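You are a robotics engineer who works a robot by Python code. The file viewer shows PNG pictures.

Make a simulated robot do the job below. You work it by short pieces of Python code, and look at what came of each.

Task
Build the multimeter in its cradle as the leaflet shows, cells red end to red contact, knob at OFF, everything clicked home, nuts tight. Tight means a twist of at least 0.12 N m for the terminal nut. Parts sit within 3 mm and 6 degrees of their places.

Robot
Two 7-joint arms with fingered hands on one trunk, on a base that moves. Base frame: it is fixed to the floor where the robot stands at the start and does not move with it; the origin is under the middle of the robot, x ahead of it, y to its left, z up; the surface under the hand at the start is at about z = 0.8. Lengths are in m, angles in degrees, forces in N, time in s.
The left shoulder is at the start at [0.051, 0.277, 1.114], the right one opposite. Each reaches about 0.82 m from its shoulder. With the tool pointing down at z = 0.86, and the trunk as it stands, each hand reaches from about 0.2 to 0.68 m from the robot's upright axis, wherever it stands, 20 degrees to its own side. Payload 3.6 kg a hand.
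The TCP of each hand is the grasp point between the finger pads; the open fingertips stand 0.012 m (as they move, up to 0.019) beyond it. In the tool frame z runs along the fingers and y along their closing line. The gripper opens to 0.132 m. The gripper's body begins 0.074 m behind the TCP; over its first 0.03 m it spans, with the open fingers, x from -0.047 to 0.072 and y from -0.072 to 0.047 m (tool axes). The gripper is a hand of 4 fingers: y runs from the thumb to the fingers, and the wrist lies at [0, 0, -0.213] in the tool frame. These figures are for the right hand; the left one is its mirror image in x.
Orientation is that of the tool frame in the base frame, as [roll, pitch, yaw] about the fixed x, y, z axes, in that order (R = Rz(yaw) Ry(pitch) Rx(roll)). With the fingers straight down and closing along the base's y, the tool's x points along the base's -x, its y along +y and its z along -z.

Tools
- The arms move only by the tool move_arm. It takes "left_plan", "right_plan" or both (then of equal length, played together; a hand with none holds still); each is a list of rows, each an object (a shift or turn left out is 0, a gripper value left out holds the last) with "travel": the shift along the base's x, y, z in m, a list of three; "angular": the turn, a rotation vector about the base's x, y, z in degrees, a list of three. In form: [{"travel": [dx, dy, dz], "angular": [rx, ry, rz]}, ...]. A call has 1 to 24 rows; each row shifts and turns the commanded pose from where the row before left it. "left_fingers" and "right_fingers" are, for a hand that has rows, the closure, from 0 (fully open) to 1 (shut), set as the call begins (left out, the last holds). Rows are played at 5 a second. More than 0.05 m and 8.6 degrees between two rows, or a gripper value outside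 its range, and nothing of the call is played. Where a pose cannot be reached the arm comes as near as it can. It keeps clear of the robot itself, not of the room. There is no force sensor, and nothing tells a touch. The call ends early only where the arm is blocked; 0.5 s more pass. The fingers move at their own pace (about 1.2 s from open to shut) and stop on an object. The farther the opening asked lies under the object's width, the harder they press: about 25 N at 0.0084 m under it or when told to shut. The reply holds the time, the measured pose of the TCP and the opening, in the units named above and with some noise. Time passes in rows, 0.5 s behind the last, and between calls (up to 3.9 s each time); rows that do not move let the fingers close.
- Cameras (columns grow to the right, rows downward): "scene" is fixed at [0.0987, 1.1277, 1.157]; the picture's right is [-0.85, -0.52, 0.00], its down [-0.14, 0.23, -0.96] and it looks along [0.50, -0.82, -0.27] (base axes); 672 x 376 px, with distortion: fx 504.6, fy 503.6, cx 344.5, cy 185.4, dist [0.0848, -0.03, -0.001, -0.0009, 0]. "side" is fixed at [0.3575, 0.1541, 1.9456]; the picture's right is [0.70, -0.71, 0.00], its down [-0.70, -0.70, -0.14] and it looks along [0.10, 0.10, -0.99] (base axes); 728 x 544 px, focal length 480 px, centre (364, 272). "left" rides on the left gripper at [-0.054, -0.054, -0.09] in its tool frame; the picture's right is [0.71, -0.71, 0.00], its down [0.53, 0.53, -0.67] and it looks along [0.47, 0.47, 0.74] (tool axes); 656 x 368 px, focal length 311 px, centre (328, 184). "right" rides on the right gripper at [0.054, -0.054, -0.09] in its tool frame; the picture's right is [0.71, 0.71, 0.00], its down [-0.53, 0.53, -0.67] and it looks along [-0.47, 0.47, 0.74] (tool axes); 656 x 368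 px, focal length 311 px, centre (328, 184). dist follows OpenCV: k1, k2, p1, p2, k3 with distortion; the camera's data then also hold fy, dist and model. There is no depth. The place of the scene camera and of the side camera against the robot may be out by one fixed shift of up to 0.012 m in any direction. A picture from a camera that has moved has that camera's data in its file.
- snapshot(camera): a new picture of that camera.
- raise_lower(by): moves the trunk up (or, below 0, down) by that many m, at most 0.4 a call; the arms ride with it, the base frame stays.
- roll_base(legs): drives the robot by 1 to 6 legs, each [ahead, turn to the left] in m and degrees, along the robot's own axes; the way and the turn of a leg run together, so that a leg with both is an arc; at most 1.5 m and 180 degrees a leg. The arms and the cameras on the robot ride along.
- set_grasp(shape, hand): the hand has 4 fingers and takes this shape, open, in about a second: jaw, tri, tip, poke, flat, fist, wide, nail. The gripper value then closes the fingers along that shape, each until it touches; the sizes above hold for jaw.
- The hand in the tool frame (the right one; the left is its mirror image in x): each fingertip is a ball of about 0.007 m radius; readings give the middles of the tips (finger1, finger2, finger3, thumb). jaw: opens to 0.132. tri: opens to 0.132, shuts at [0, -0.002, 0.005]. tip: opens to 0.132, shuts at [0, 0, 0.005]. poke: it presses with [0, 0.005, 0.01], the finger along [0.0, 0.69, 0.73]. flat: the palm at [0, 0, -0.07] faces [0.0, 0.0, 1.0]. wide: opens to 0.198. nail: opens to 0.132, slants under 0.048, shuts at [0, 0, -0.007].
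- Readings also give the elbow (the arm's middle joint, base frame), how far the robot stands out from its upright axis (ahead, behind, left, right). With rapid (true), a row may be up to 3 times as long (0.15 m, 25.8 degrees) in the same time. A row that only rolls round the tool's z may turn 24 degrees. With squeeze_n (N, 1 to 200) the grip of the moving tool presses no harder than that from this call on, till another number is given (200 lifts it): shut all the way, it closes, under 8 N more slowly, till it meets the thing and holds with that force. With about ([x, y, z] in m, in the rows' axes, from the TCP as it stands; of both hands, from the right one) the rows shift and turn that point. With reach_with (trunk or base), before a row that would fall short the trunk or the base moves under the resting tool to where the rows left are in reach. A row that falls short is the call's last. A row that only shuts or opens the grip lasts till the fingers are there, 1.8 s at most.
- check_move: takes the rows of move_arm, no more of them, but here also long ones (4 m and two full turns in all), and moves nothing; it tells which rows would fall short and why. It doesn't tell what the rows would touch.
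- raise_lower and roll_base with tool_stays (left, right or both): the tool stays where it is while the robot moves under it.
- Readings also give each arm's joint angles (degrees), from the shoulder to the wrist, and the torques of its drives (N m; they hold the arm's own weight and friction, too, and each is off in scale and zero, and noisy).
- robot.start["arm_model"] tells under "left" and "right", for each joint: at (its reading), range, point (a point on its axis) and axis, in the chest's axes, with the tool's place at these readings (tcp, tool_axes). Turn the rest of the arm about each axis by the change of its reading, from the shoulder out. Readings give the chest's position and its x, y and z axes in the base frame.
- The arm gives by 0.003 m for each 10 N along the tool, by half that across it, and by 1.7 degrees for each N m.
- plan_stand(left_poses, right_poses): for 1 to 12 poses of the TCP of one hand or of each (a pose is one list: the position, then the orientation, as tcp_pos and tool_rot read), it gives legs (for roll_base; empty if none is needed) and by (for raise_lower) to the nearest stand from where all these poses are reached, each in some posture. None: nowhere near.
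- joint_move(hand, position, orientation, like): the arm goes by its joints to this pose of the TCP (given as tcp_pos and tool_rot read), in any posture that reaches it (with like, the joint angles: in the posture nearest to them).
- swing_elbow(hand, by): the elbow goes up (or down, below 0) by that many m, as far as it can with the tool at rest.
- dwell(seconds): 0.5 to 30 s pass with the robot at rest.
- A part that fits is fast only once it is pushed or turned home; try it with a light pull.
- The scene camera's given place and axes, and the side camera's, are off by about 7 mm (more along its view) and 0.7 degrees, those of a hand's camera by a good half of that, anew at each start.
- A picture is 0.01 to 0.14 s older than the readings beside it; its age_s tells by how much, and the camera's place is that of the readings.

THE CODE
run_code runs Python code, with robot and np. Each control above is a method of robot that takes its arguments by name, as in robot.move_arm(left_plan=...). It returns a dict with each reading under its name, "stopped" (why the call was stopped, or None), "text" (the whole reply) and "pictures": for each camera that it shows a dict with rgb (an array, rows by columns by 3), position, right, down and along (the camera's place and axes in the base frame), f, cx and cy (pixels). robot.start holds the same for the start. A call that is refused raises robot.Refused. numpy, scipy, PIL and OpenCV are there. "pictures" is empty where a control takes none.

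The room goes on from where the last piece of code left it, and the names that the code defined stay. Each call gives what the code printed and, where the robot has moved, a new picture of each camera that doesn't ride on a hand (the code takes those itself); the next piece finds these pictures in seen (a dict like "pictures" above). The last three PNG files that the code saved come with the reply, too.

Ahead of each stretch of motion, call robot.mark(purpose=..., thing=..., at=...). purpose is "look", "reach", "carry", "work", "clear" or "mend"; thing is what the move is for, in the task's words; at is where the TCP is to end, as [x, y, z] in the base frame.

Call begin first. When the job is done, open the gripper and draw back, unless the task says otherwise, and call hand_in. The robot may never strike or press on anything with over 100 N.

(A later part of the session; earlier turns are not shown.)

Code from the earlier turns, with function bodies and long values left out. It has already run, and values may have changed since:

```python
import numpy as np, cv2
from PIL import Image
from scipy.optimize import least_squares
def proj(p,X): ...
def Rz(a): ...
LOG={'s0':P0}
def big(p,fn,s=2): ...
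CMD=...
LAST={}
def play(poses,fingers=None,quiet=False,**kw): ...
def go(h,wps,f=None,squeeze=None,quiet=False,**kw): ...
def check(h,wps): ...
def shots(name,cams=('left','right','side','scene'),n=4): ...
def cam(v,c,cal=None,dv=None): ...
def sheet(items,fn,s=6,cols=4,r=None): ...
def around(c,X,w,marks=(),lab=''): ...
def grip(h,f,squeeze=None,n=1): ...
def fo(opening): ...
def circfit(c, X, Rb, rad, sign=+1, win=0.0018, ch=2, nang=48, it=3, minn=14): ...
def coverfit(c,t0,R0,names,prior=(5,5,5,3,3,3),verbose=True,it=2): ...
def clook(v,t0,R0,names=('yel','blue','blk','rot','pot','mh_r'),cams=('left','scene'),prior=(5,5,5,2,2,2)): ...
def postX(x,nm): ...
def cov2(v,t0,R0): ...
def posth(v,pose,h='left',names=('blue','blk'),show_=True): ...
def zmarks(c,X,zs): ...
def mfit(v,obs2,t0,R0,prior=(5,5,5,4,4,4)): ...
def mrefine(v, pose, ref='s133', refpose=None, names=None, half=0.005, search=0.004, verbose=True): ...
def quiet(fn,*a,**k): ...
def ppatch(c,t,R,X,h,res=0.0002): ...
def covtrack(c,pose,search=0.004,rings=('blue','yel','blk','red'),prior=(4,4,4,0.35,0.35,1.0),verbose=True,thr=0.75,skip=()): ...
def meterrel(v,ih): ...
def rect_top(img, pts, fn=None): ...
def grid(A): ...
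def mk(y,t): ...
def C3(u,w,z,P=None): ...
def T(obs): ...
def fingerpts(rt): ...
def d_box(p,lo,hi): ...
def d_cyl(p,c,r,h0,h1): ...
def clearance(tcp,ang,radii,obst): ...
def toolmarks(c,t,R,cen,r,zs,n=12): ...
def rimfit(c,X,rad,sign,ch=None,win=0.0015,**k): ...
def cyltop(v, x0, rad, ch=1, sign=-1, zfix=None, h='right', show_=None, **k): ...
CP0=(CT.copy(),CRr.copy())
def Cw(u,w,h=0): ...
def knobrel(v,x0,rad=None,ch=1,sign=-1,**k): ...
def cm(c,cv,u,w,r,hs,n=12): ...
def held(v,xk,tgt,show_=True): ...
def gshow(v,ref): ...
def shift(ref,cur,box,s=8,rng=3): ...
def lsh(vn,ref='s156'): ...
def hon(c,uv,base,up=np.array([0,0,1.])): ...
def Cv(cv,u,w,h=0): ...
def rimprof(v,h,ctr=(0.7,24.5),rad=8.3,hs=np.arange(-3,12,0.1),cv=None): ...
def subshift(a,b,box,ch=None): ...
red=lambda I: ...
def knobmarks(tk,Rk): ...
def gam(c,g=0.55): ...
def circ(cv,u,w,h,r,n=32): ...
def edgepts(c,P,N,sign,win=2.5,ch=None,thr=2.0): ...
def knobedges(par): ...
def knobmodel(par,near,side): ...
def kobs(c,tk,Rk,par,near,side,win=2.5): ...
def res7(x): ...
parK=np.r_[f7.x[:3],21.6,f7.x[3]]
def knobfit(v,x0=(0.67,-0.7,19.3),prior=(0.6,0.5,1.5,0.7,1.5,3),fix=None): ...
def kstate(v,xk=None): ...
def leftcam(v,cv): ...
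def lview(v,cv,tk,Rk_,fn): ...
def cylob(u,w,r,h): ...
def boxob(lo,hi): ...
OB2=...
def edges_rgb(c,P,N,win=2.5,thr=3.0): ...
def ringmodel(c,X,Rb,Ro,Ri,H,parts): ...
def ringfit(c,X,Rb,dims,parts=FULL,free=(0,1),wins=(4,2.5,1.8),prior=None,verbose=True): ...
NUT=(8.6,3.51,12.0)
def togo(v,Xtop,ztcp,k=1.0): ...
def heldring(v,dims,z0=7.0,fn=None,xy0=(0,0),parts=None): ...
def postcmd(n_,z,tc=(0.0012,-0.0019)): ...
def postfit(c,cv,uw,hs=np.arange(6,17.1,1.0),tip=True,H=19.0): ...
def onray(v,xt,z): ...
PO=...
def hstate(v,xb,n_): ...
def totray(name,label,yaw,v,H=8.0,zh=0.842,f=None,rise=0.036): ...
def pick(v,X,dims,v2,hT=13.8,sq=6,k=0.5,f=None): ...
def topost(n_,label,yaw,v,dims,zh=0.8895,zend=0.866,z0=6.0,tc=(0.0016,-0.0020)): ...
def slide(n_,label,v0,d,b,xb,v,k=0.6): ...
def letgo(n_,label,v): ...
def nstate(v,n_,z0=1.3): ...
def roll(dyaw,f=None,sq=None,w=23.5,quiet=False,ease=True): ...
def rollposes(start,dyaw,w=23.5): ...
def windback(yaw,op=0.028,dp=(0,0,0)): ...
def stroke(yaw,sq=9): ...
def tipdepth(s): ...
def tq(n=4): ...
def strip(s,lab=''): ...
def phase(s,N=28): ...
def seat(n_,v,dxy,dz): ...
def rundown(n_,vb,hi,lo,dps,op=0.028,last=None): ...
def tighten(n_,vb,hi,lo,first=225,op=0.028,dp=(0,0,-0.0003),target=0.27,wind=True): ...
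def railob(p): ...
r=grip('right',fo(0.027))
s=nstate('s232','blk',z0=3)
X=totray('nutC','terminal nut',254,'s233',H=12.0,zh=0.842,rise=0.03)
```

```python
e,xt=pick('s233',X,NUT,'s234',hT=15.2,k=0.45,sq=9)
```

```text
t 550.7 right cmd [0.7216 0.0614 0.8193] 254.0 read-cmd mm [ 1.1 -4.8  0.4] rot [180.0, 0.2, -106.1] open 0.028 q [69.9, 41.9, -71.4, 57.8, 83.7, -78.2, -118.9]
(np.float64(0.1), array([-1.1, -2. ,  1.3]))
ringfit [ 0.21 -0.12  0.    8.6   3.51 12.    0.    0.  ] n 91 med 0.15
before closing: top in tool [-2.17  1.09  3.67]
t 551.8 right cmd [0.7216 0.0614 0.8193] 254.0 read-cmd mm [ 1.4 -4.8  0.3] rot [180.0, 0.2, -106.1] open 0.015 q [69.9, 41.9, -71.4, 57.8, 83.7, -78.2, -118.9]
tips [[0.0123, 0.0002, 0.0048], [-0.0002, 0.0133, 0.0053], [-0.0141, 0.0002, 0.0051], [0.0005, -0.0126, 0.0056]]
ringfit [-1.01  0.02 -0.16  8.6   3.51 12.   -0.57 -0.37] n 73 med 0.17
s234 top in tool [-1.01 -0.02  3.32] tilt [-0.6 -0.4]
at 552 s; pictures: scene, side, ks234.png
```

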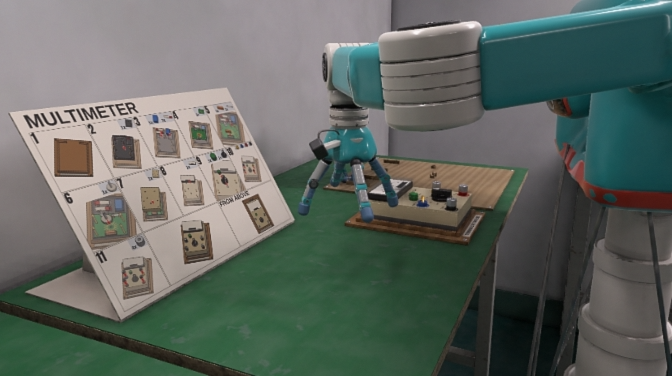

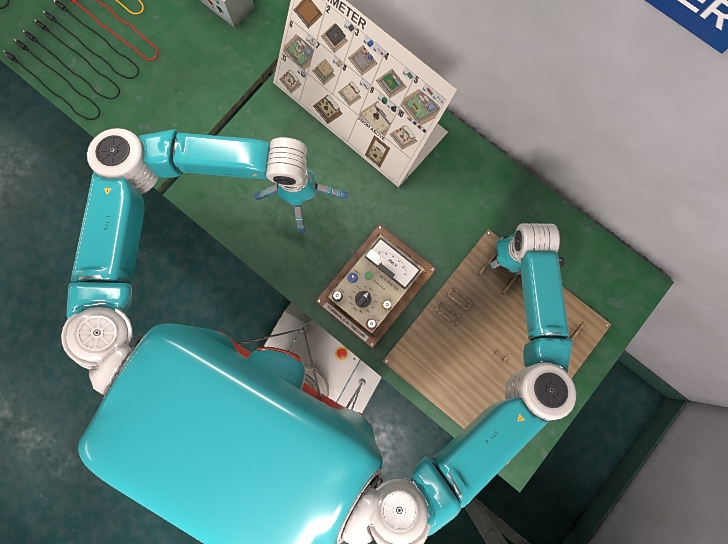

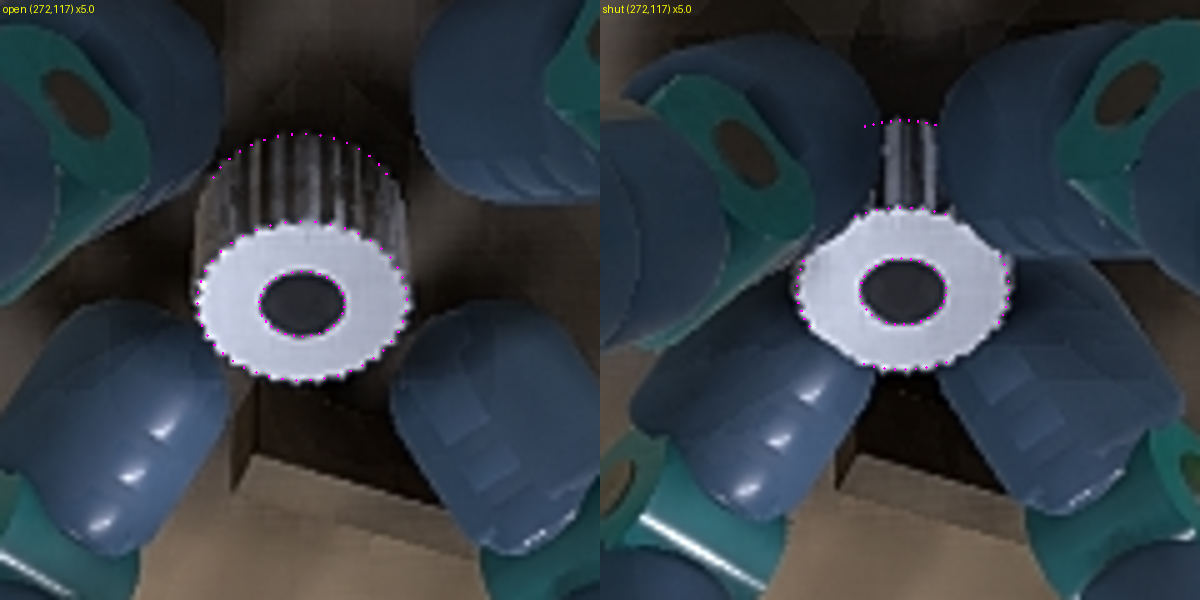

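```python
xb,cv,b,d=topost('blue','terminal nut',358,'s235',NUT,z0=2.4,tc=(0.0007,-0.0024),zend=0.876,zh=0.890)
print(LAST['r']["right joints allow a turn about the tool's z of"]); s0=nstate('s235','blue',z0=2.5)
c=s0['c']; cv=s0['cv']
sheet([around(c,Cv(cv,*PO['blue'],14),45,[circ(cv,*PO['blue'],8,3,24),circ(cv,*PO['blue'],14,3,24)],'blue')],'k235b.png',r=700)
Xg,xg,Pg=ringfit(c,Cv(cv,1,24.5,13),cv[1],(8.2,3,12.7),parts={'top':np.arange(0,360,8)},free=(0,1),wins=(4,3,2)); print('green knob at',np.round(cv[1].T@(Xg-cv[0])*1000,1))
```

```text
every row is in reach 19
t 556.0 right cmd [0.4307 0.2789 0.89  ] 358.0 read-cmd mm [ 1.  -4.7 -2.1] rot [179.8, 0.2, -2.3] open 0.015 q [82.1, 23.4, -76.7, 101.7, 82.2, -86.8, -157.9]
[[0.0123, 0.0002, 0.0048], [-0.0005, 0.0122, 0.0046], [-0.0121, -0.0004, 0.0039], [-0.0002, -0.0128, 0.0043]]
ringfit [-0.88  0.2   1.11  8.6   3.51 12.    0.59 -0.4 ] n 73 med 0.2
s235 top in tool [-0.88 -0.2   2.29] tilt [ 0.6 -0.4]
in hand [-0.94 -0.13  2.4 ]
s235 bottom in cover [-25.92  49.46  24.61] error [-0.82 -0.99] TCP h 39.01 cover d [ 0.2 -0.  -1.1]
[340.0, -10.0]
s235 yaw 358 nut top in tool [-1.   -0.04  2.51] tilt [ 1.1 -0.9] | in cover [-0.82 -0.93 36.54] on axis h 37.94 | TCP [ 0.18 -1.1  39.05] | cover [ 0.2 -0.1 -1.2] [ 0.04 -0.1   6.02]
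ringfit [ 0.93 -0.39  0.    8.2   3.   12.7   0.    0.  ] n 41 med 0.76
green knob at [ 1.9 24.1 13. ]
at 556 s; pictures: scene, side, as235.png, ks235.png, k235b.png
```

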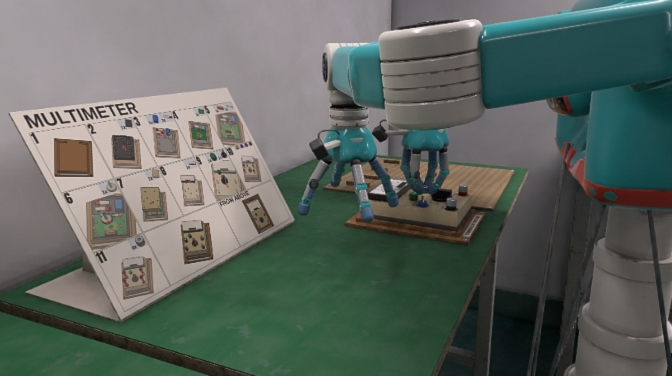

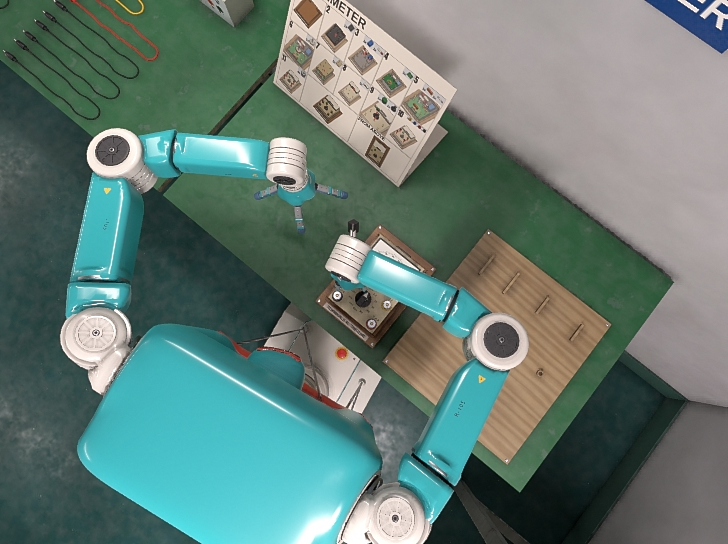

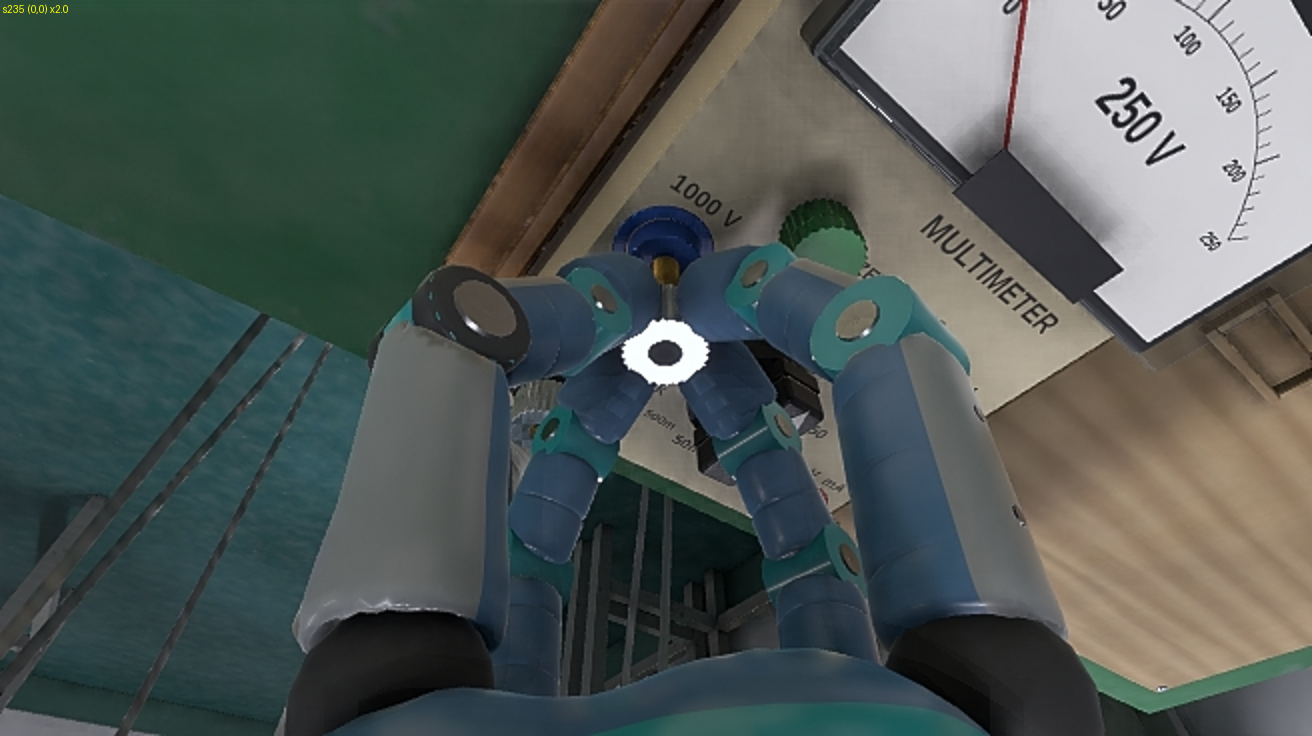

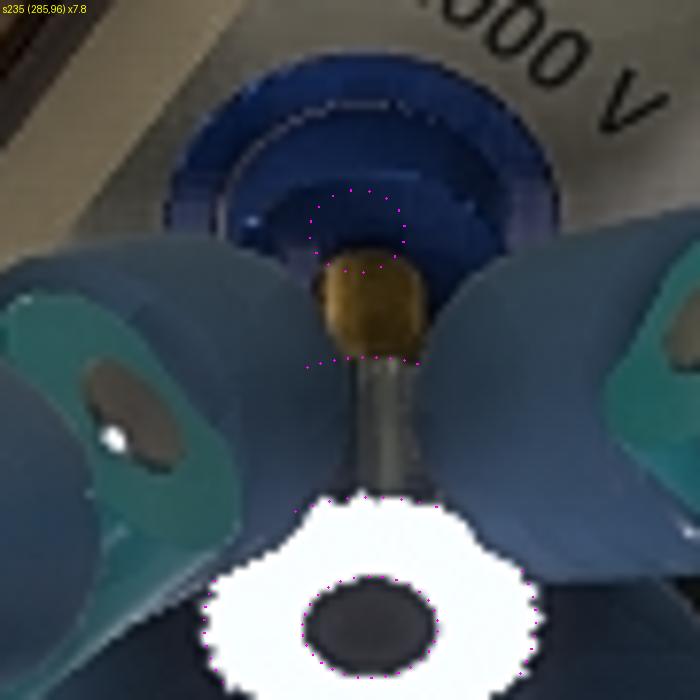

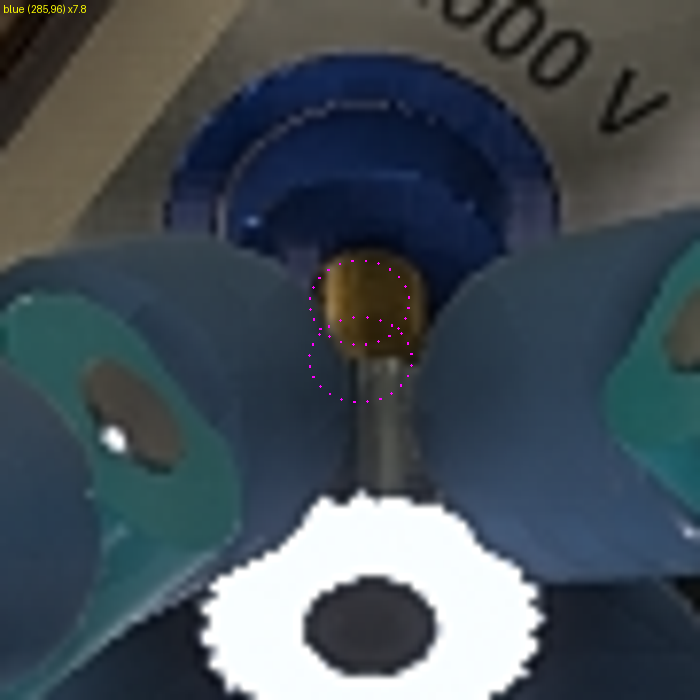

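```python
PO['blue']=np.array([-24.5,50.0])
s1=seat('blue','s236',[0.0010,0.0002],-0.0138)
```

```text
t 557.4 right cmd [0.4317 0.2791 0.8762] 358.0 read-cmd mm [ 0.9 -4.7 -0.2] rot [179.9, 0.2, -2.3] open 0.0147 q [81.0, 23.0, -77.8, 100.9, 80.8, -85.8, -158.3]
(np.float64(2.8), array([ 0.9, -1.3,  3.2]))
s236 yaw 358 nut top in tool [-0.84  0.    2.43] tilt [ 0.8 -0.9] | in cover [-0.45 -0.26 23.43] on axis h 24.02 | TCP [ 0.39 -0.37 25.86] | cover [-0.1 -0.4  0.3] [0.02 0.07 5.92]
18.25
at 557 s; pictures: scene, side, ks236.png
```

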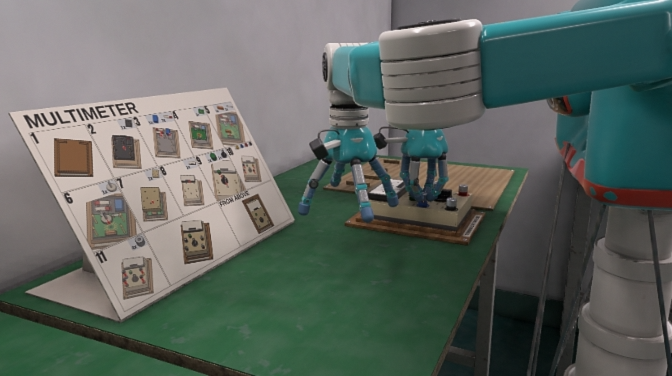

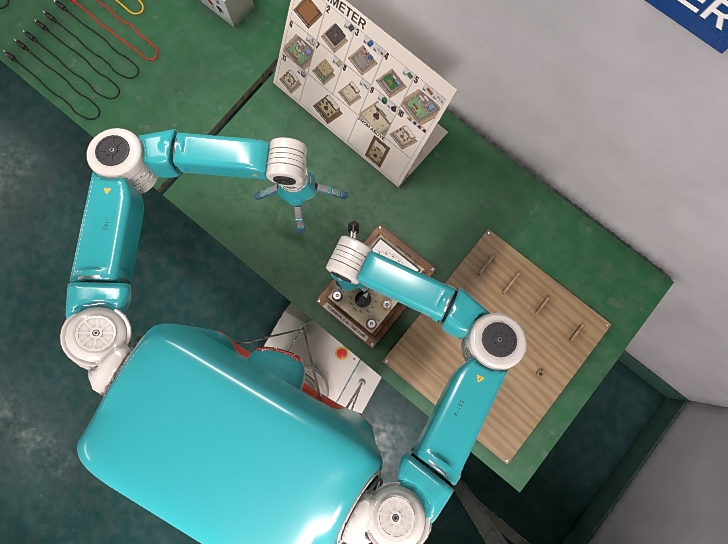

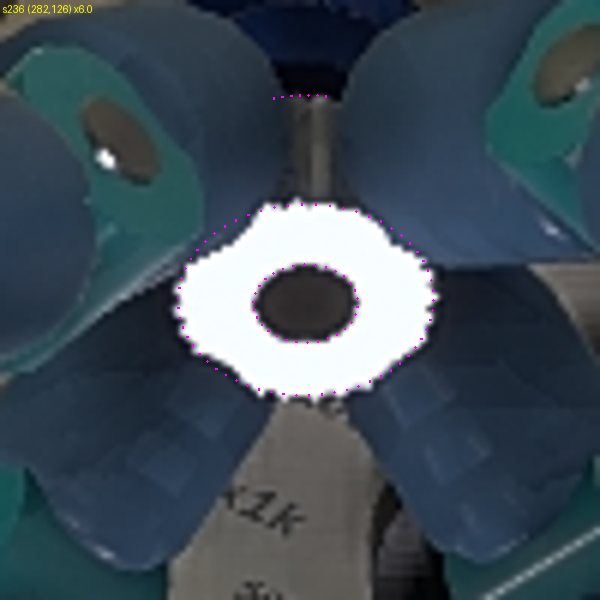

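```python
robot.mark(purpose='work',thing='terminal nut',at=list(CMD['right'][0]+[0,0,-0.001]))
r=play({'right':rollposes(CMD['right'],35-358)}); print(r['right_joint torques'][6],r["right joints allow a turn about the tool's z of"])
shots('s237',['right','left']); s2=nstate('s237','blue',z0=2.3); print(tipdepth(s2))
sheet([around(s2['c'],s2['X'],110,[s2['P']],''),(cam('s237','left'),(240,280,340,368),[],'l')],'k237.png',r=750,cols=2)
OB2['green']=cylob(1.7,24.3,8.4,13.1)
print([(rr,hT,min(clearance((-24.5+1,50-1.5,hT),an,[rr]*4,OB2) for an in range(0,90,10))) for rr,hT in ((13,22),(19,23),(19,27),(19,29))])
```

```text
t 560.9 right cmd [0.4317 0.2791 0.8762] 35.0 read-cmd mm [ 1.  -3.4 -0.5] rot [179.9, 0.4, 34.8] open 0.0142 q [67.1, 17.5, -62.4, 100.5, 68.3, -102.2, 160.1]
-0.07 [20.0, -330.0]
covtrack: too few []
s237 yaw 35 nut top in tool [-0.86  0.19  2.71] tilt [ 1.  -0.8] | in cover [-0.7  -0.23 22.61] on axis h 23.07 | TCP [-0.02  0.36 25.31] | cover [0. 0. 0.] [-0.    0.    5.71]
23.05
[(13, 22, (np.float64(3.9), 'green')), (19, 23, (np.float64(-0.3), 'green')), (19, 27, (np.float64(1.9), 'green')), (19, 29, (np.float64(3.4), 'green'))]
at 561 s; pictures: scene, side, k237.png
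```

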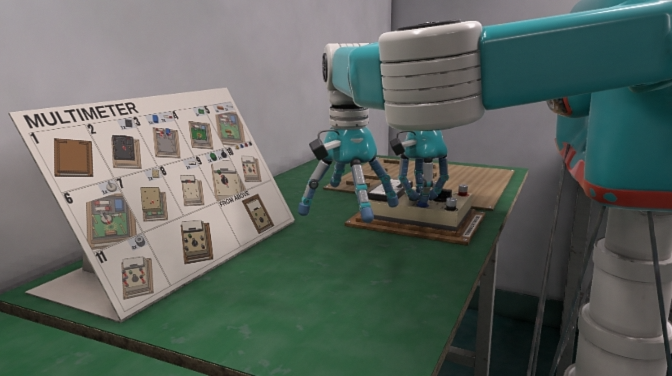

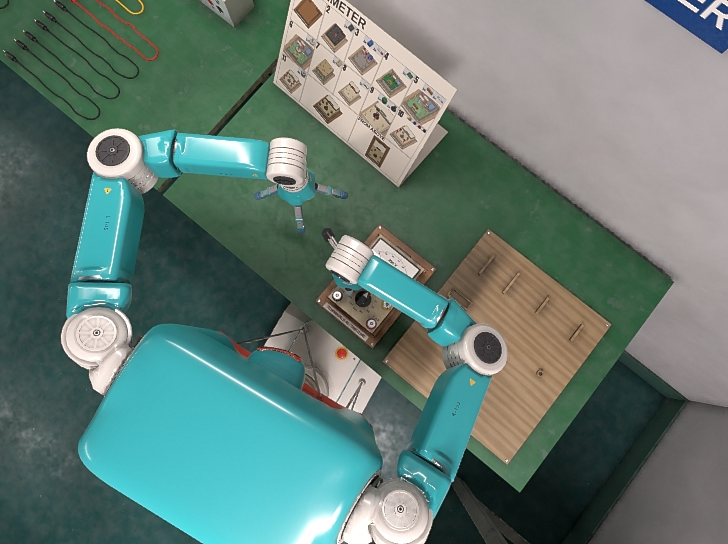

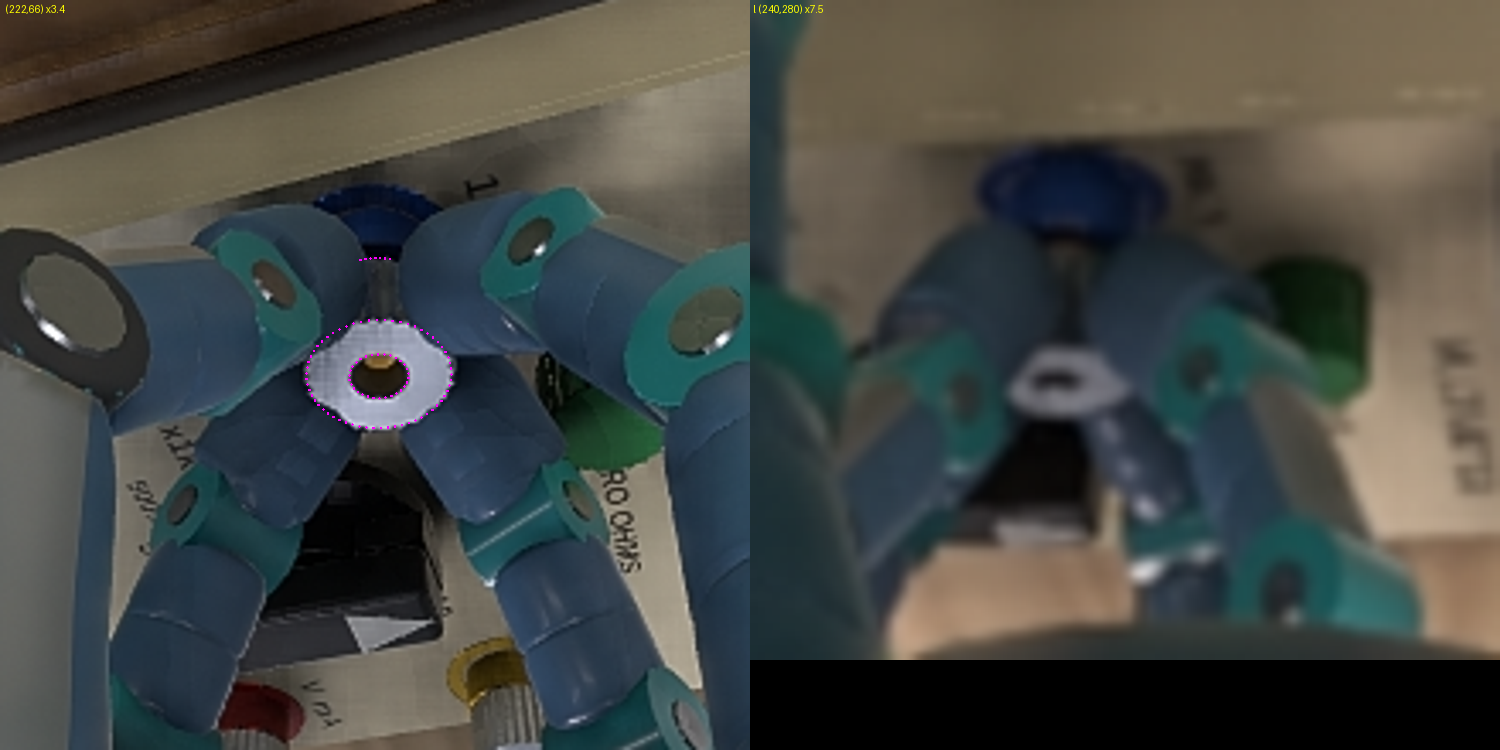

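```python
windback0=windback
def windback(yaw,op=0.025,dp=(0,0,0)):
    p,R,y=CMD['right']; up=p+np.r_[dp[:2],0.006]; P0=[(p,R,y),(up,R,y)]; P1=rollposes(P0[-1],yaw-y)
    return play({'right':P0+P1+[(p+np.array(dp),P1[-1][1],P1[-1][2])]},{'right':fo(op)})
S=rundown('blue','s238',361,33,[(0,0.0002,-0.0010),(0,0,0),(0,0,-0.0003)],op=0.0255)
```

```text
t 565.5 right cmd [0.4317 0.2793 0.8752] 361.0 read-cmd mm [ 0.3 -4.  -1.4] rot [179.7, 0.3, 0.9] open 0.0261 q [84.7, 23.6, -81.3, 101.1, 83.7, -82.1, -160.7]
t 570.0 right cmd [0.4317 0.2793 0.8752] 33.0 read-cmd mm [ 0.8 -3.8 -1.9] rot [-179.9, 0.4, 32.8] open 0.0144 q [67.7, 17.9, -63.2, 100.6, 69.0, -101.2, 162.5]
  j7 torque -0.08 tips [[12.6, -0.2, 5.2], [-1.0, 12.8, 4.3], [-13.0, 0.5, 4.4], [-0.7, -12.9, 5.4]]
covtrack: too few []
s238_0 yaw 33 nut top in tool [-0.6   0.32  2.02] tilt [ 0.6 -0.6] | in cover [-0.47 -0.29 20.9 ] on axis h 21.37 | TCP [-0.07  0.27 22.92] | cover [0. 0. 0.] [-0.    0.    5.71]
  top from post tip 21.95
t 575.2 right cmd [0.4317 0.2793 0.8752] 361.0 read-cmd mm [ 0.3 -4.6  0.6] rot [179.7, 0.3, 1.0] open 0.025 q [85.1, 23.6, -82.1, 101.0, 84.1, -81.2, -160.8]
t 579.3 right cmd [0.4317 0.2793 0.8752] 33.0 read-cmd mm [ 0.2 -2.8 -2.1] rot [-180.0, 0.1, 32.8] open 0.0128 q [66.0, 16.9, -61.4, 100.7, 67.0, -103.3, 161.6]
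  j7 torque -0.05 tips [[13.8, 0.4, 4.6], [0.0, 12.9, 3.9], [-11.8, 0.1, 5.5], [0.7, -12.0, 4.4]]
s238_1 yaw 33 nut top in tool [-0.26  0.77  3.16] tilt [ 0.5 -0.6] | in cover [-0.1  -0.61 20.29] on axis h 21.01 | TCP [-0.22  0.19 23.46] | cover [ 0.5  0.7 -0.4] [-0.01  0.    5.65]
  top from post tip 21.35
t 584.2 right cmd [0.4317 0.2793 0.8749] 361.0 read-cmd mm [ 0.4 -3.  -0.8] rot [179.8, 0.2, 1.0] open 0.0236 q [84.0, 23.4, -81.0, 101.0, 83.0, -82.4, -160.8]
t 589.1 right cmd [0.4317 0.2793 0.8749] 33.0 read-cmd mm [ 0.3 -4.  -1.2] rot [-179.8, 0.3, 32.9] open 0.011 q [67.3, 17.9, -63.0, 100.7, 68.7, -101.3, 162.1]
  j7 torque -0.01 tips [[13.5, -0.3, 4.3], [0.2, 12.3, 5.7], [-11.8, 0.4, 4.7], [-0.2, -13.4, 5.7]]
covtrack: too few ['MS']
s238_2 yaw 33 nut top in tool [0.18 0.42 2.81] tilt [ 1.  -0.3] | in cover [ 0.15 -0.56 20.72] on axis h 21.3 | TCP [-0.19 -0.27 23.52] | cover [0. 0. 0.] [-0.    0.    5.71]
  top from post tip 20.4
at 589 s; pictures: scene, side, ks238.png
```

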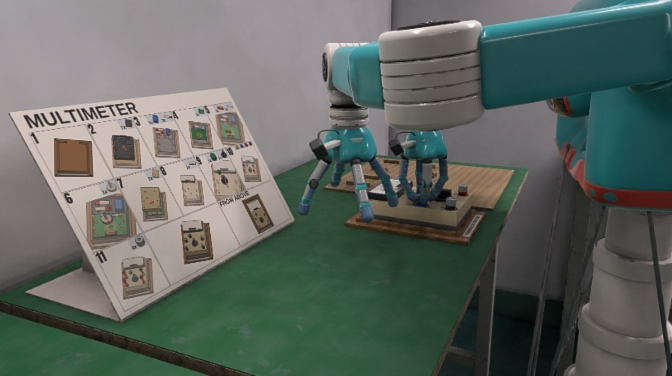

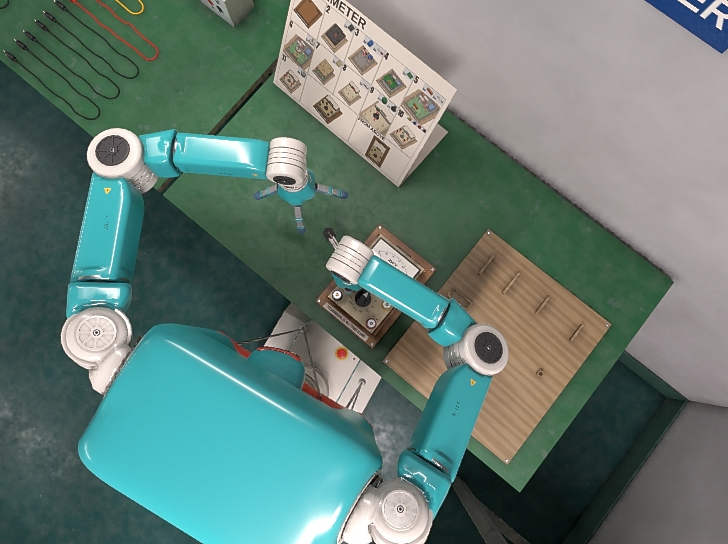

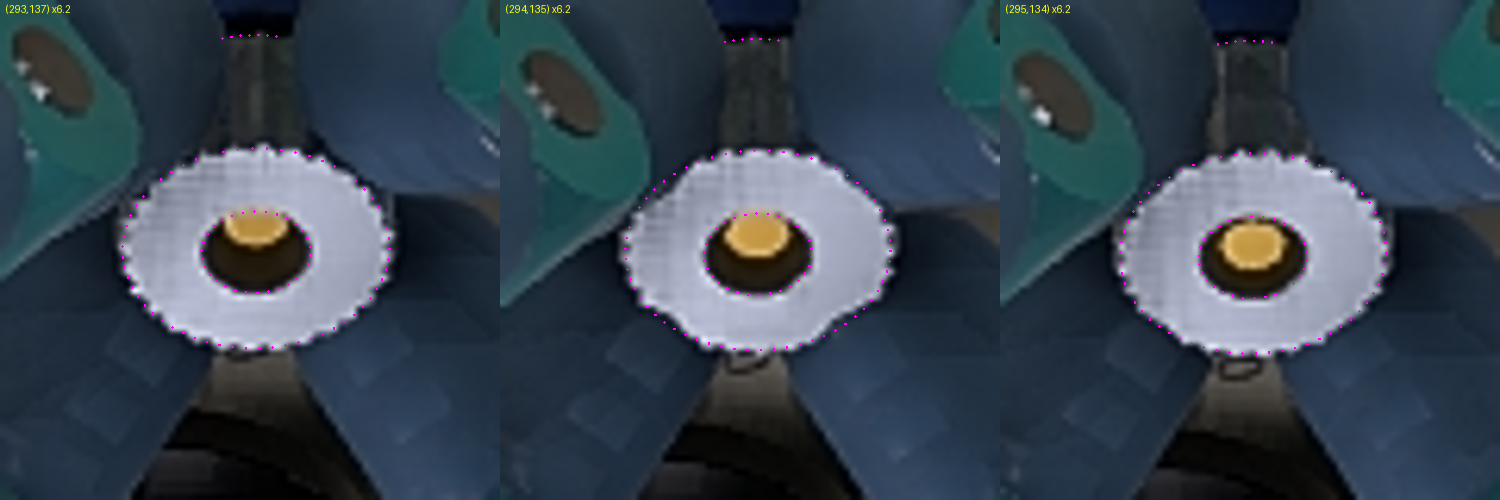

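```python
T_,s=tighten('blue','s239',361,33,first=250,op=0.0255,dp=(0,0,-0.0010),target=0.26)
```

```text
t 594.3 right cmd [0.4317 0.2793 0.8739] 361.0 read-cmd mm [ 0.9 -3.8 -1.8] rot [179.7, 0.0, 0.8] open 0.0257 q [84.4, 23.5, -81.8, 100.9, 83.3, -81.7, -160.7]
t 598.4 right cmd [0.4317 0.2793 0.8739] 111.0 read-cmd mm [ 1.  -3.7 -1.5] rot [-179.6, 0.0, 111.4] open 0.014 q [72.0, 19.9, -68.3, 100.6, 72.9, -95.8, 85.7]
  j7 torque 0.09 tips [[11.7, 0.3, 5.0], [-0.6, 11.3, 3.7], [-12.1, 1.1, 4.1], [-0.7, -13.0, 5.3]]
s239_0 yaw 111 nut top in tool [-0.46 -0.58  1.56] tilt [ 0.5 -0.8] | in cover [-0.05 -0.16 19.75] on axis h 19.78 | TCP [ 0.39  0.44 21.3 ] | cover [ 0.6 -0.4  0.3] [0.08 0.   5.78]
  torque 0.09 phase 6.8 tip 19.5
t 599.4 right cmd [0.4317 0.2793 0.8739] 76.4 read-cmd mm [ 0.4 -3.7 -1.6] rot [-179.9, -0.1, 76.7] open 0.0141 q [68.7, 18.7, -64.8, 101.0, 69.7, -99.4, 119.3]
j7 [0.32, 0.27] mean 0.295
s239_1 yaw 76 nut top in tool [-1.38  0.62  3.2 ] tilt [-1.2 -2.5] | in cover [ 0.5  -1.07 18.7 ] on axis h 20.07 | TCP [ 0.36  0.44 21.9 ] | cover [ 0.1 -0.7  0.5] [0.22 0.03 5.75]
  torque 0.31 phase 8.7 tip 17.95
at 600 s; pictures: scene, side, ks239.png
```

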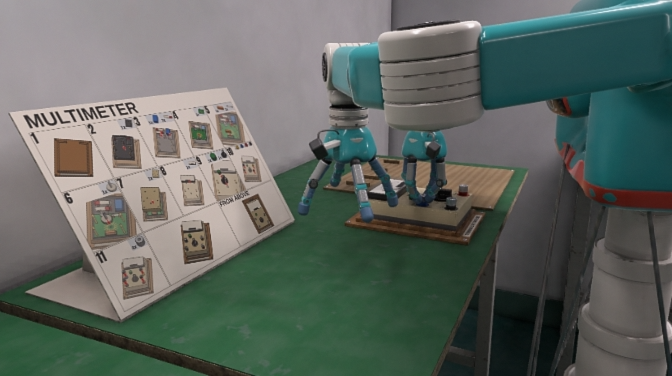

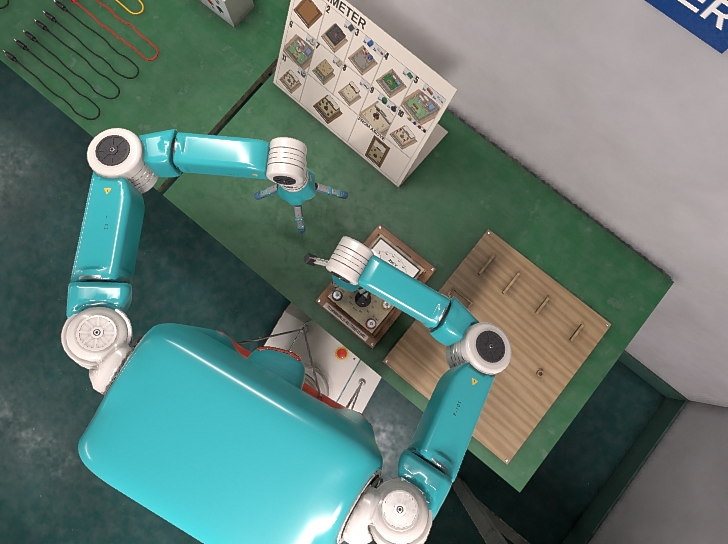

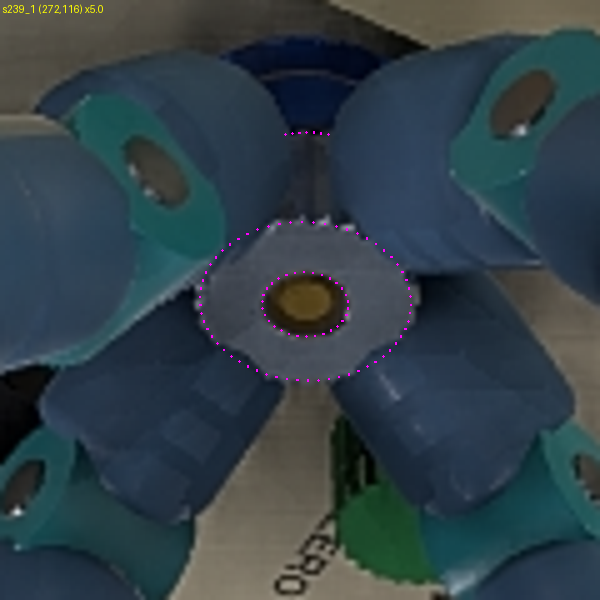

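```python
p=CMD['right'][0].copy(); y=CMD['right'][2]
robot.mark(purpose='clear',thing='multimeter',at=[0.40,0.10,1.0])
r=grip('right',fo(0.0255)); print(r['right_joint torques'][6])
shots('s240',['right']); s=nstate('s240','blue',z0=3); print(phase(s))
r=go('right',[(p+[0,0,0.035],y),(np.array([0.435,0.215,0.945]),y)],blend=0.012)
shots('s241'); c=cam('s241','right'); cv=covtrack(c,CP0,rings=())
big(c,'a241.png',2); sheet([(cam('s241','left'),(240,225,440,368),[],'l')],'l241.png',s=5)
```

```text
t 601.7 right cmd [0.4317 0.2793 0.8739] 76.4 read-cmd mm [ 0.1 -5.  -1.2] rot [-179.9, -0.2, 76.4] open 0.024 q [68.8, 18.7, -64.7, 101.0, 69.9, -99.6, 119.6]
tips [[0.0192, -0.0004, 0.0055], [0.0004, 0.0198, 0.0059], [-0.0192, -0.0002, 0.0046], [-0.0007, -0.0189, 0.0046]]
-0.08
s240 yaw 76 nut top in tool [0.21 0.23 4.21] tilt [-0.1  0.9] | in cover [ 0.1  -0.51 19.08] on axis h 19.68 | TCP [-0.18 -0.64 23.29] | cover [-0.4 -0.5 -0.4] [-0.02 -0.02  5.81]
(8.3, array([10.5,  6.3,  8.5, 11.3]), np.float64(0.5))
t 603.0 right cmd [0.435 0.215 0.945] 76.4 read-cmd mm [-0.8 -2.8 -1.3] rot [-179.9, -0.2, 76.4] open 0.0255 q [76.5, 33.2, -63.0, 115.6, 84.1, -99.2, 124.7]
cover feats ['MU', 'ZE', 'RO', 'OH', 'MS', 'OFF', 'x1', 'x10', '10', '50', '250', '5m', '50m'] rms 0.13 d [-0.16  0.64 -0.28] [ 0.05 -0.03  5.78]
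at 603 s; pictures: scene, side, a241.png, l241.png
```

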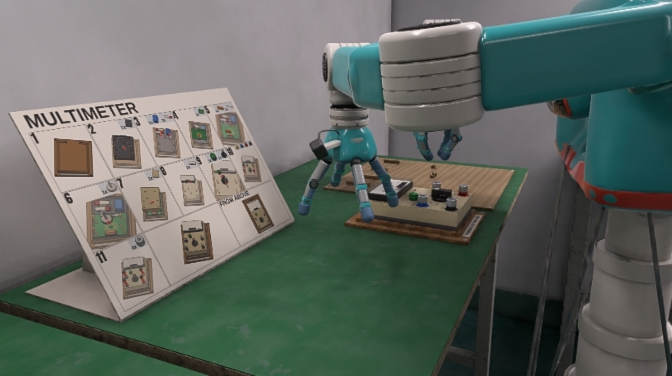

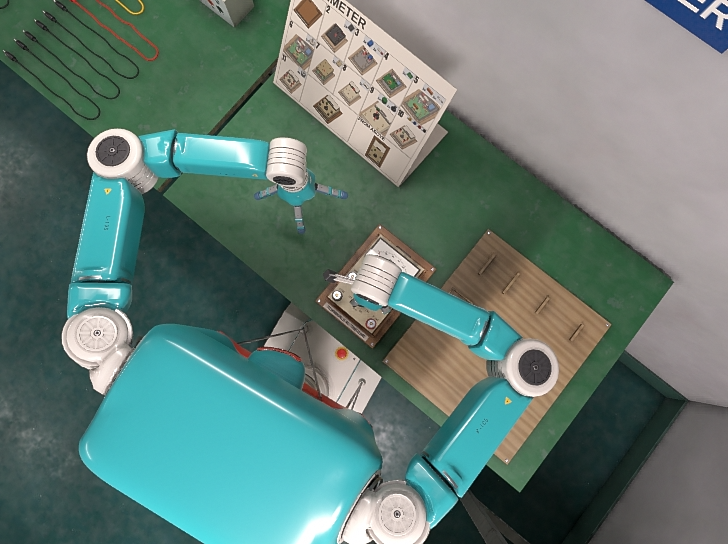

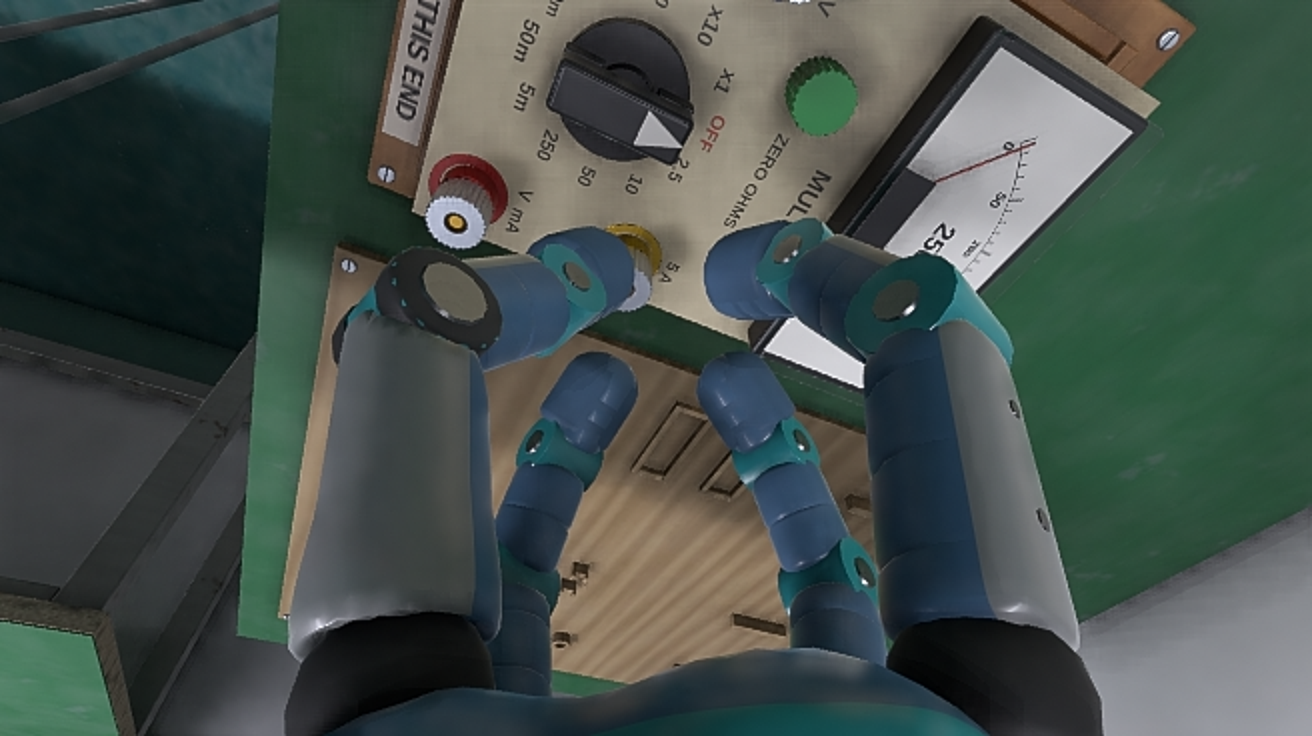

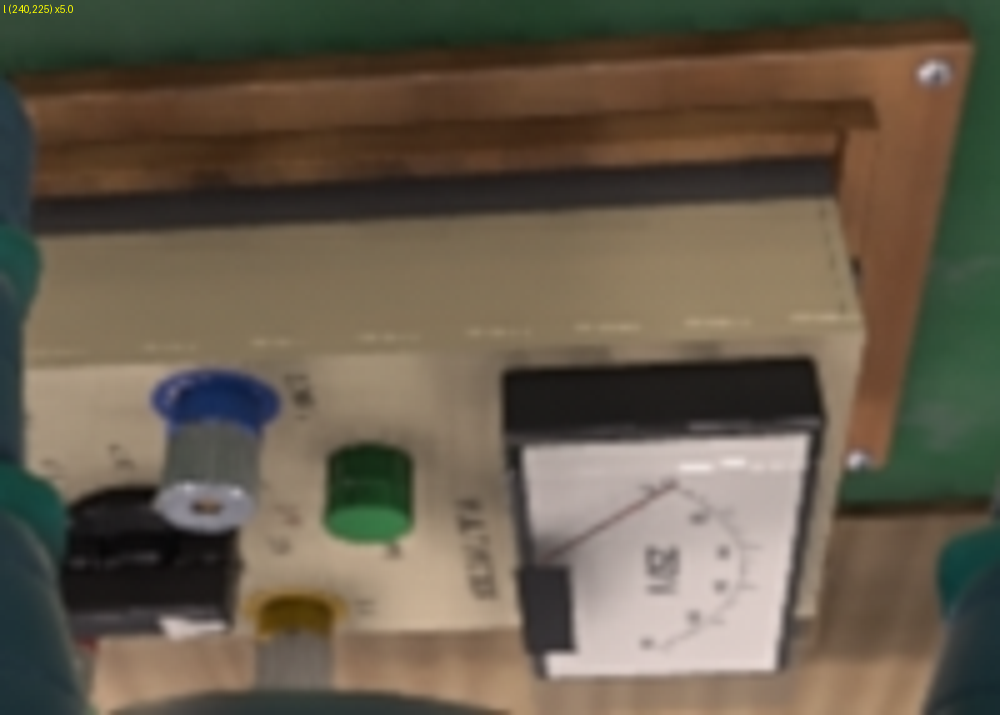

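```python
P,N,Sg=knobedges(parK); P=np.array(P)/1000; N=np.array(N)
aa=np.radians(np.arange(50,140,6)); P=np.r_[P,np.c_[0.01908*np.cos(aa),0.01908*np.sin(aa),0*aa+0.0002]]; Tn=np.r_[N[:,1],np.c_[-np.sin(aa),np.cos(aa),0*aa]]
x=np.array([-48,0,0.3,0.0])
pose=lambda x:(Cv(cv,*x[:3]),cv[1]@Rz(x[3]))
for win in (3,2,1.5):
    tk,Rk_=pose(x); o=edges_rgb(c,tk+P@Rk_.T,Tn@Rk_.T,win)
    def res(x):
        tk,Rk_=pose(x); return np.r_[[(proj(c,tk+Rk_@P[i])-u)@n/0.3 for i,u,n in o],(x[2]-0.3)/0.5]
    x=least_squares(res,x,loss='cauchy').x
print('black knob u,w,h,angle from OFF',np.round(x,2))
Xg,xg,Pg=ringfit(c,Cv(cv,1.5,24.3,13),cv[1],(8.2,3,12.7),parts={'top':np.arange(0,360,8),'bot':np.arange(-50,51,8)},free=(0,1),wins=(3,2,1.5)); print('green knob top',np.round(cv[1].T@(Xg-cv[0])*1000,1))
tk,Rk_=pose(x)
sheet([around(c,Cv(cv,-25,8,10),95,[tk+P@Rk_.T,Pg,np.array([Cv(cv,u,0,0) for u in np.arange(-28,-5,1.0)])],'final')],'k241.png',r=1000)
```

```text
black knob u,w,h,angle from OFF [-48.03  -0.17  -0.09   0.84]
ringfit [-0.21  0.39  0.    8.2   3.   12.7   0.    0.  ] n 58 med 0.38
green knob top [ 1.3 24.7 13. ]
at 603 s; pictures: k241.png
```

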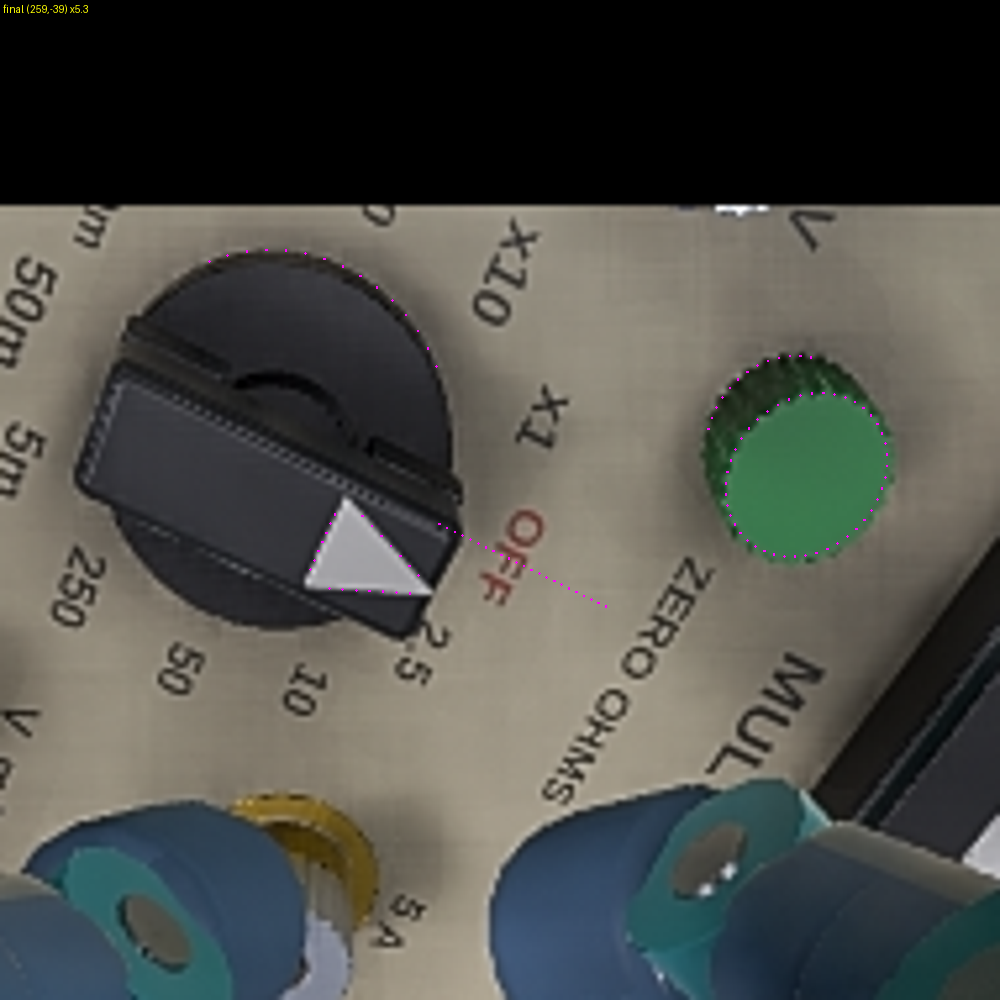

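```python
wps=[(np.array([0.43,0.02,0.99]),76.4)]
print(check('right',wps))
robot.mark(purpose='clear',thing='multimeter',at=[0.43,0.02,0.99])
r=go('right',wps,f=0.0); print(r['left_opening'],r['right_opening'])
shots('s242',['side','scene'])
A=LOG['s0']['side']['rgb']; B=LOG['s242']['side']['rgb']
Image.fromarray(np.hstack([A,B])).save('cmp.png')
sheet([around(cam('s242','side'),CP0[0],60,[],'side'),around(cam('s242','scene'),CP0[0],70,[],'scene')],'fin.png',r=750,cols=2)
```

```text
every row is in reach
t 605.5 right cmd [0.43 0.02 0.99] 76.4 read-cmd mm [ 1.1 -5.6 -1.1] rot [-179.9, -0.1, 76.4] open 0.1316 q [68.5, 75.1, -51.1, 141.7, 99.9, -94.1, 111.6]
0.1321 0.1316
at 605 s; pictures: scene, side, cmp.png, fin.png
```

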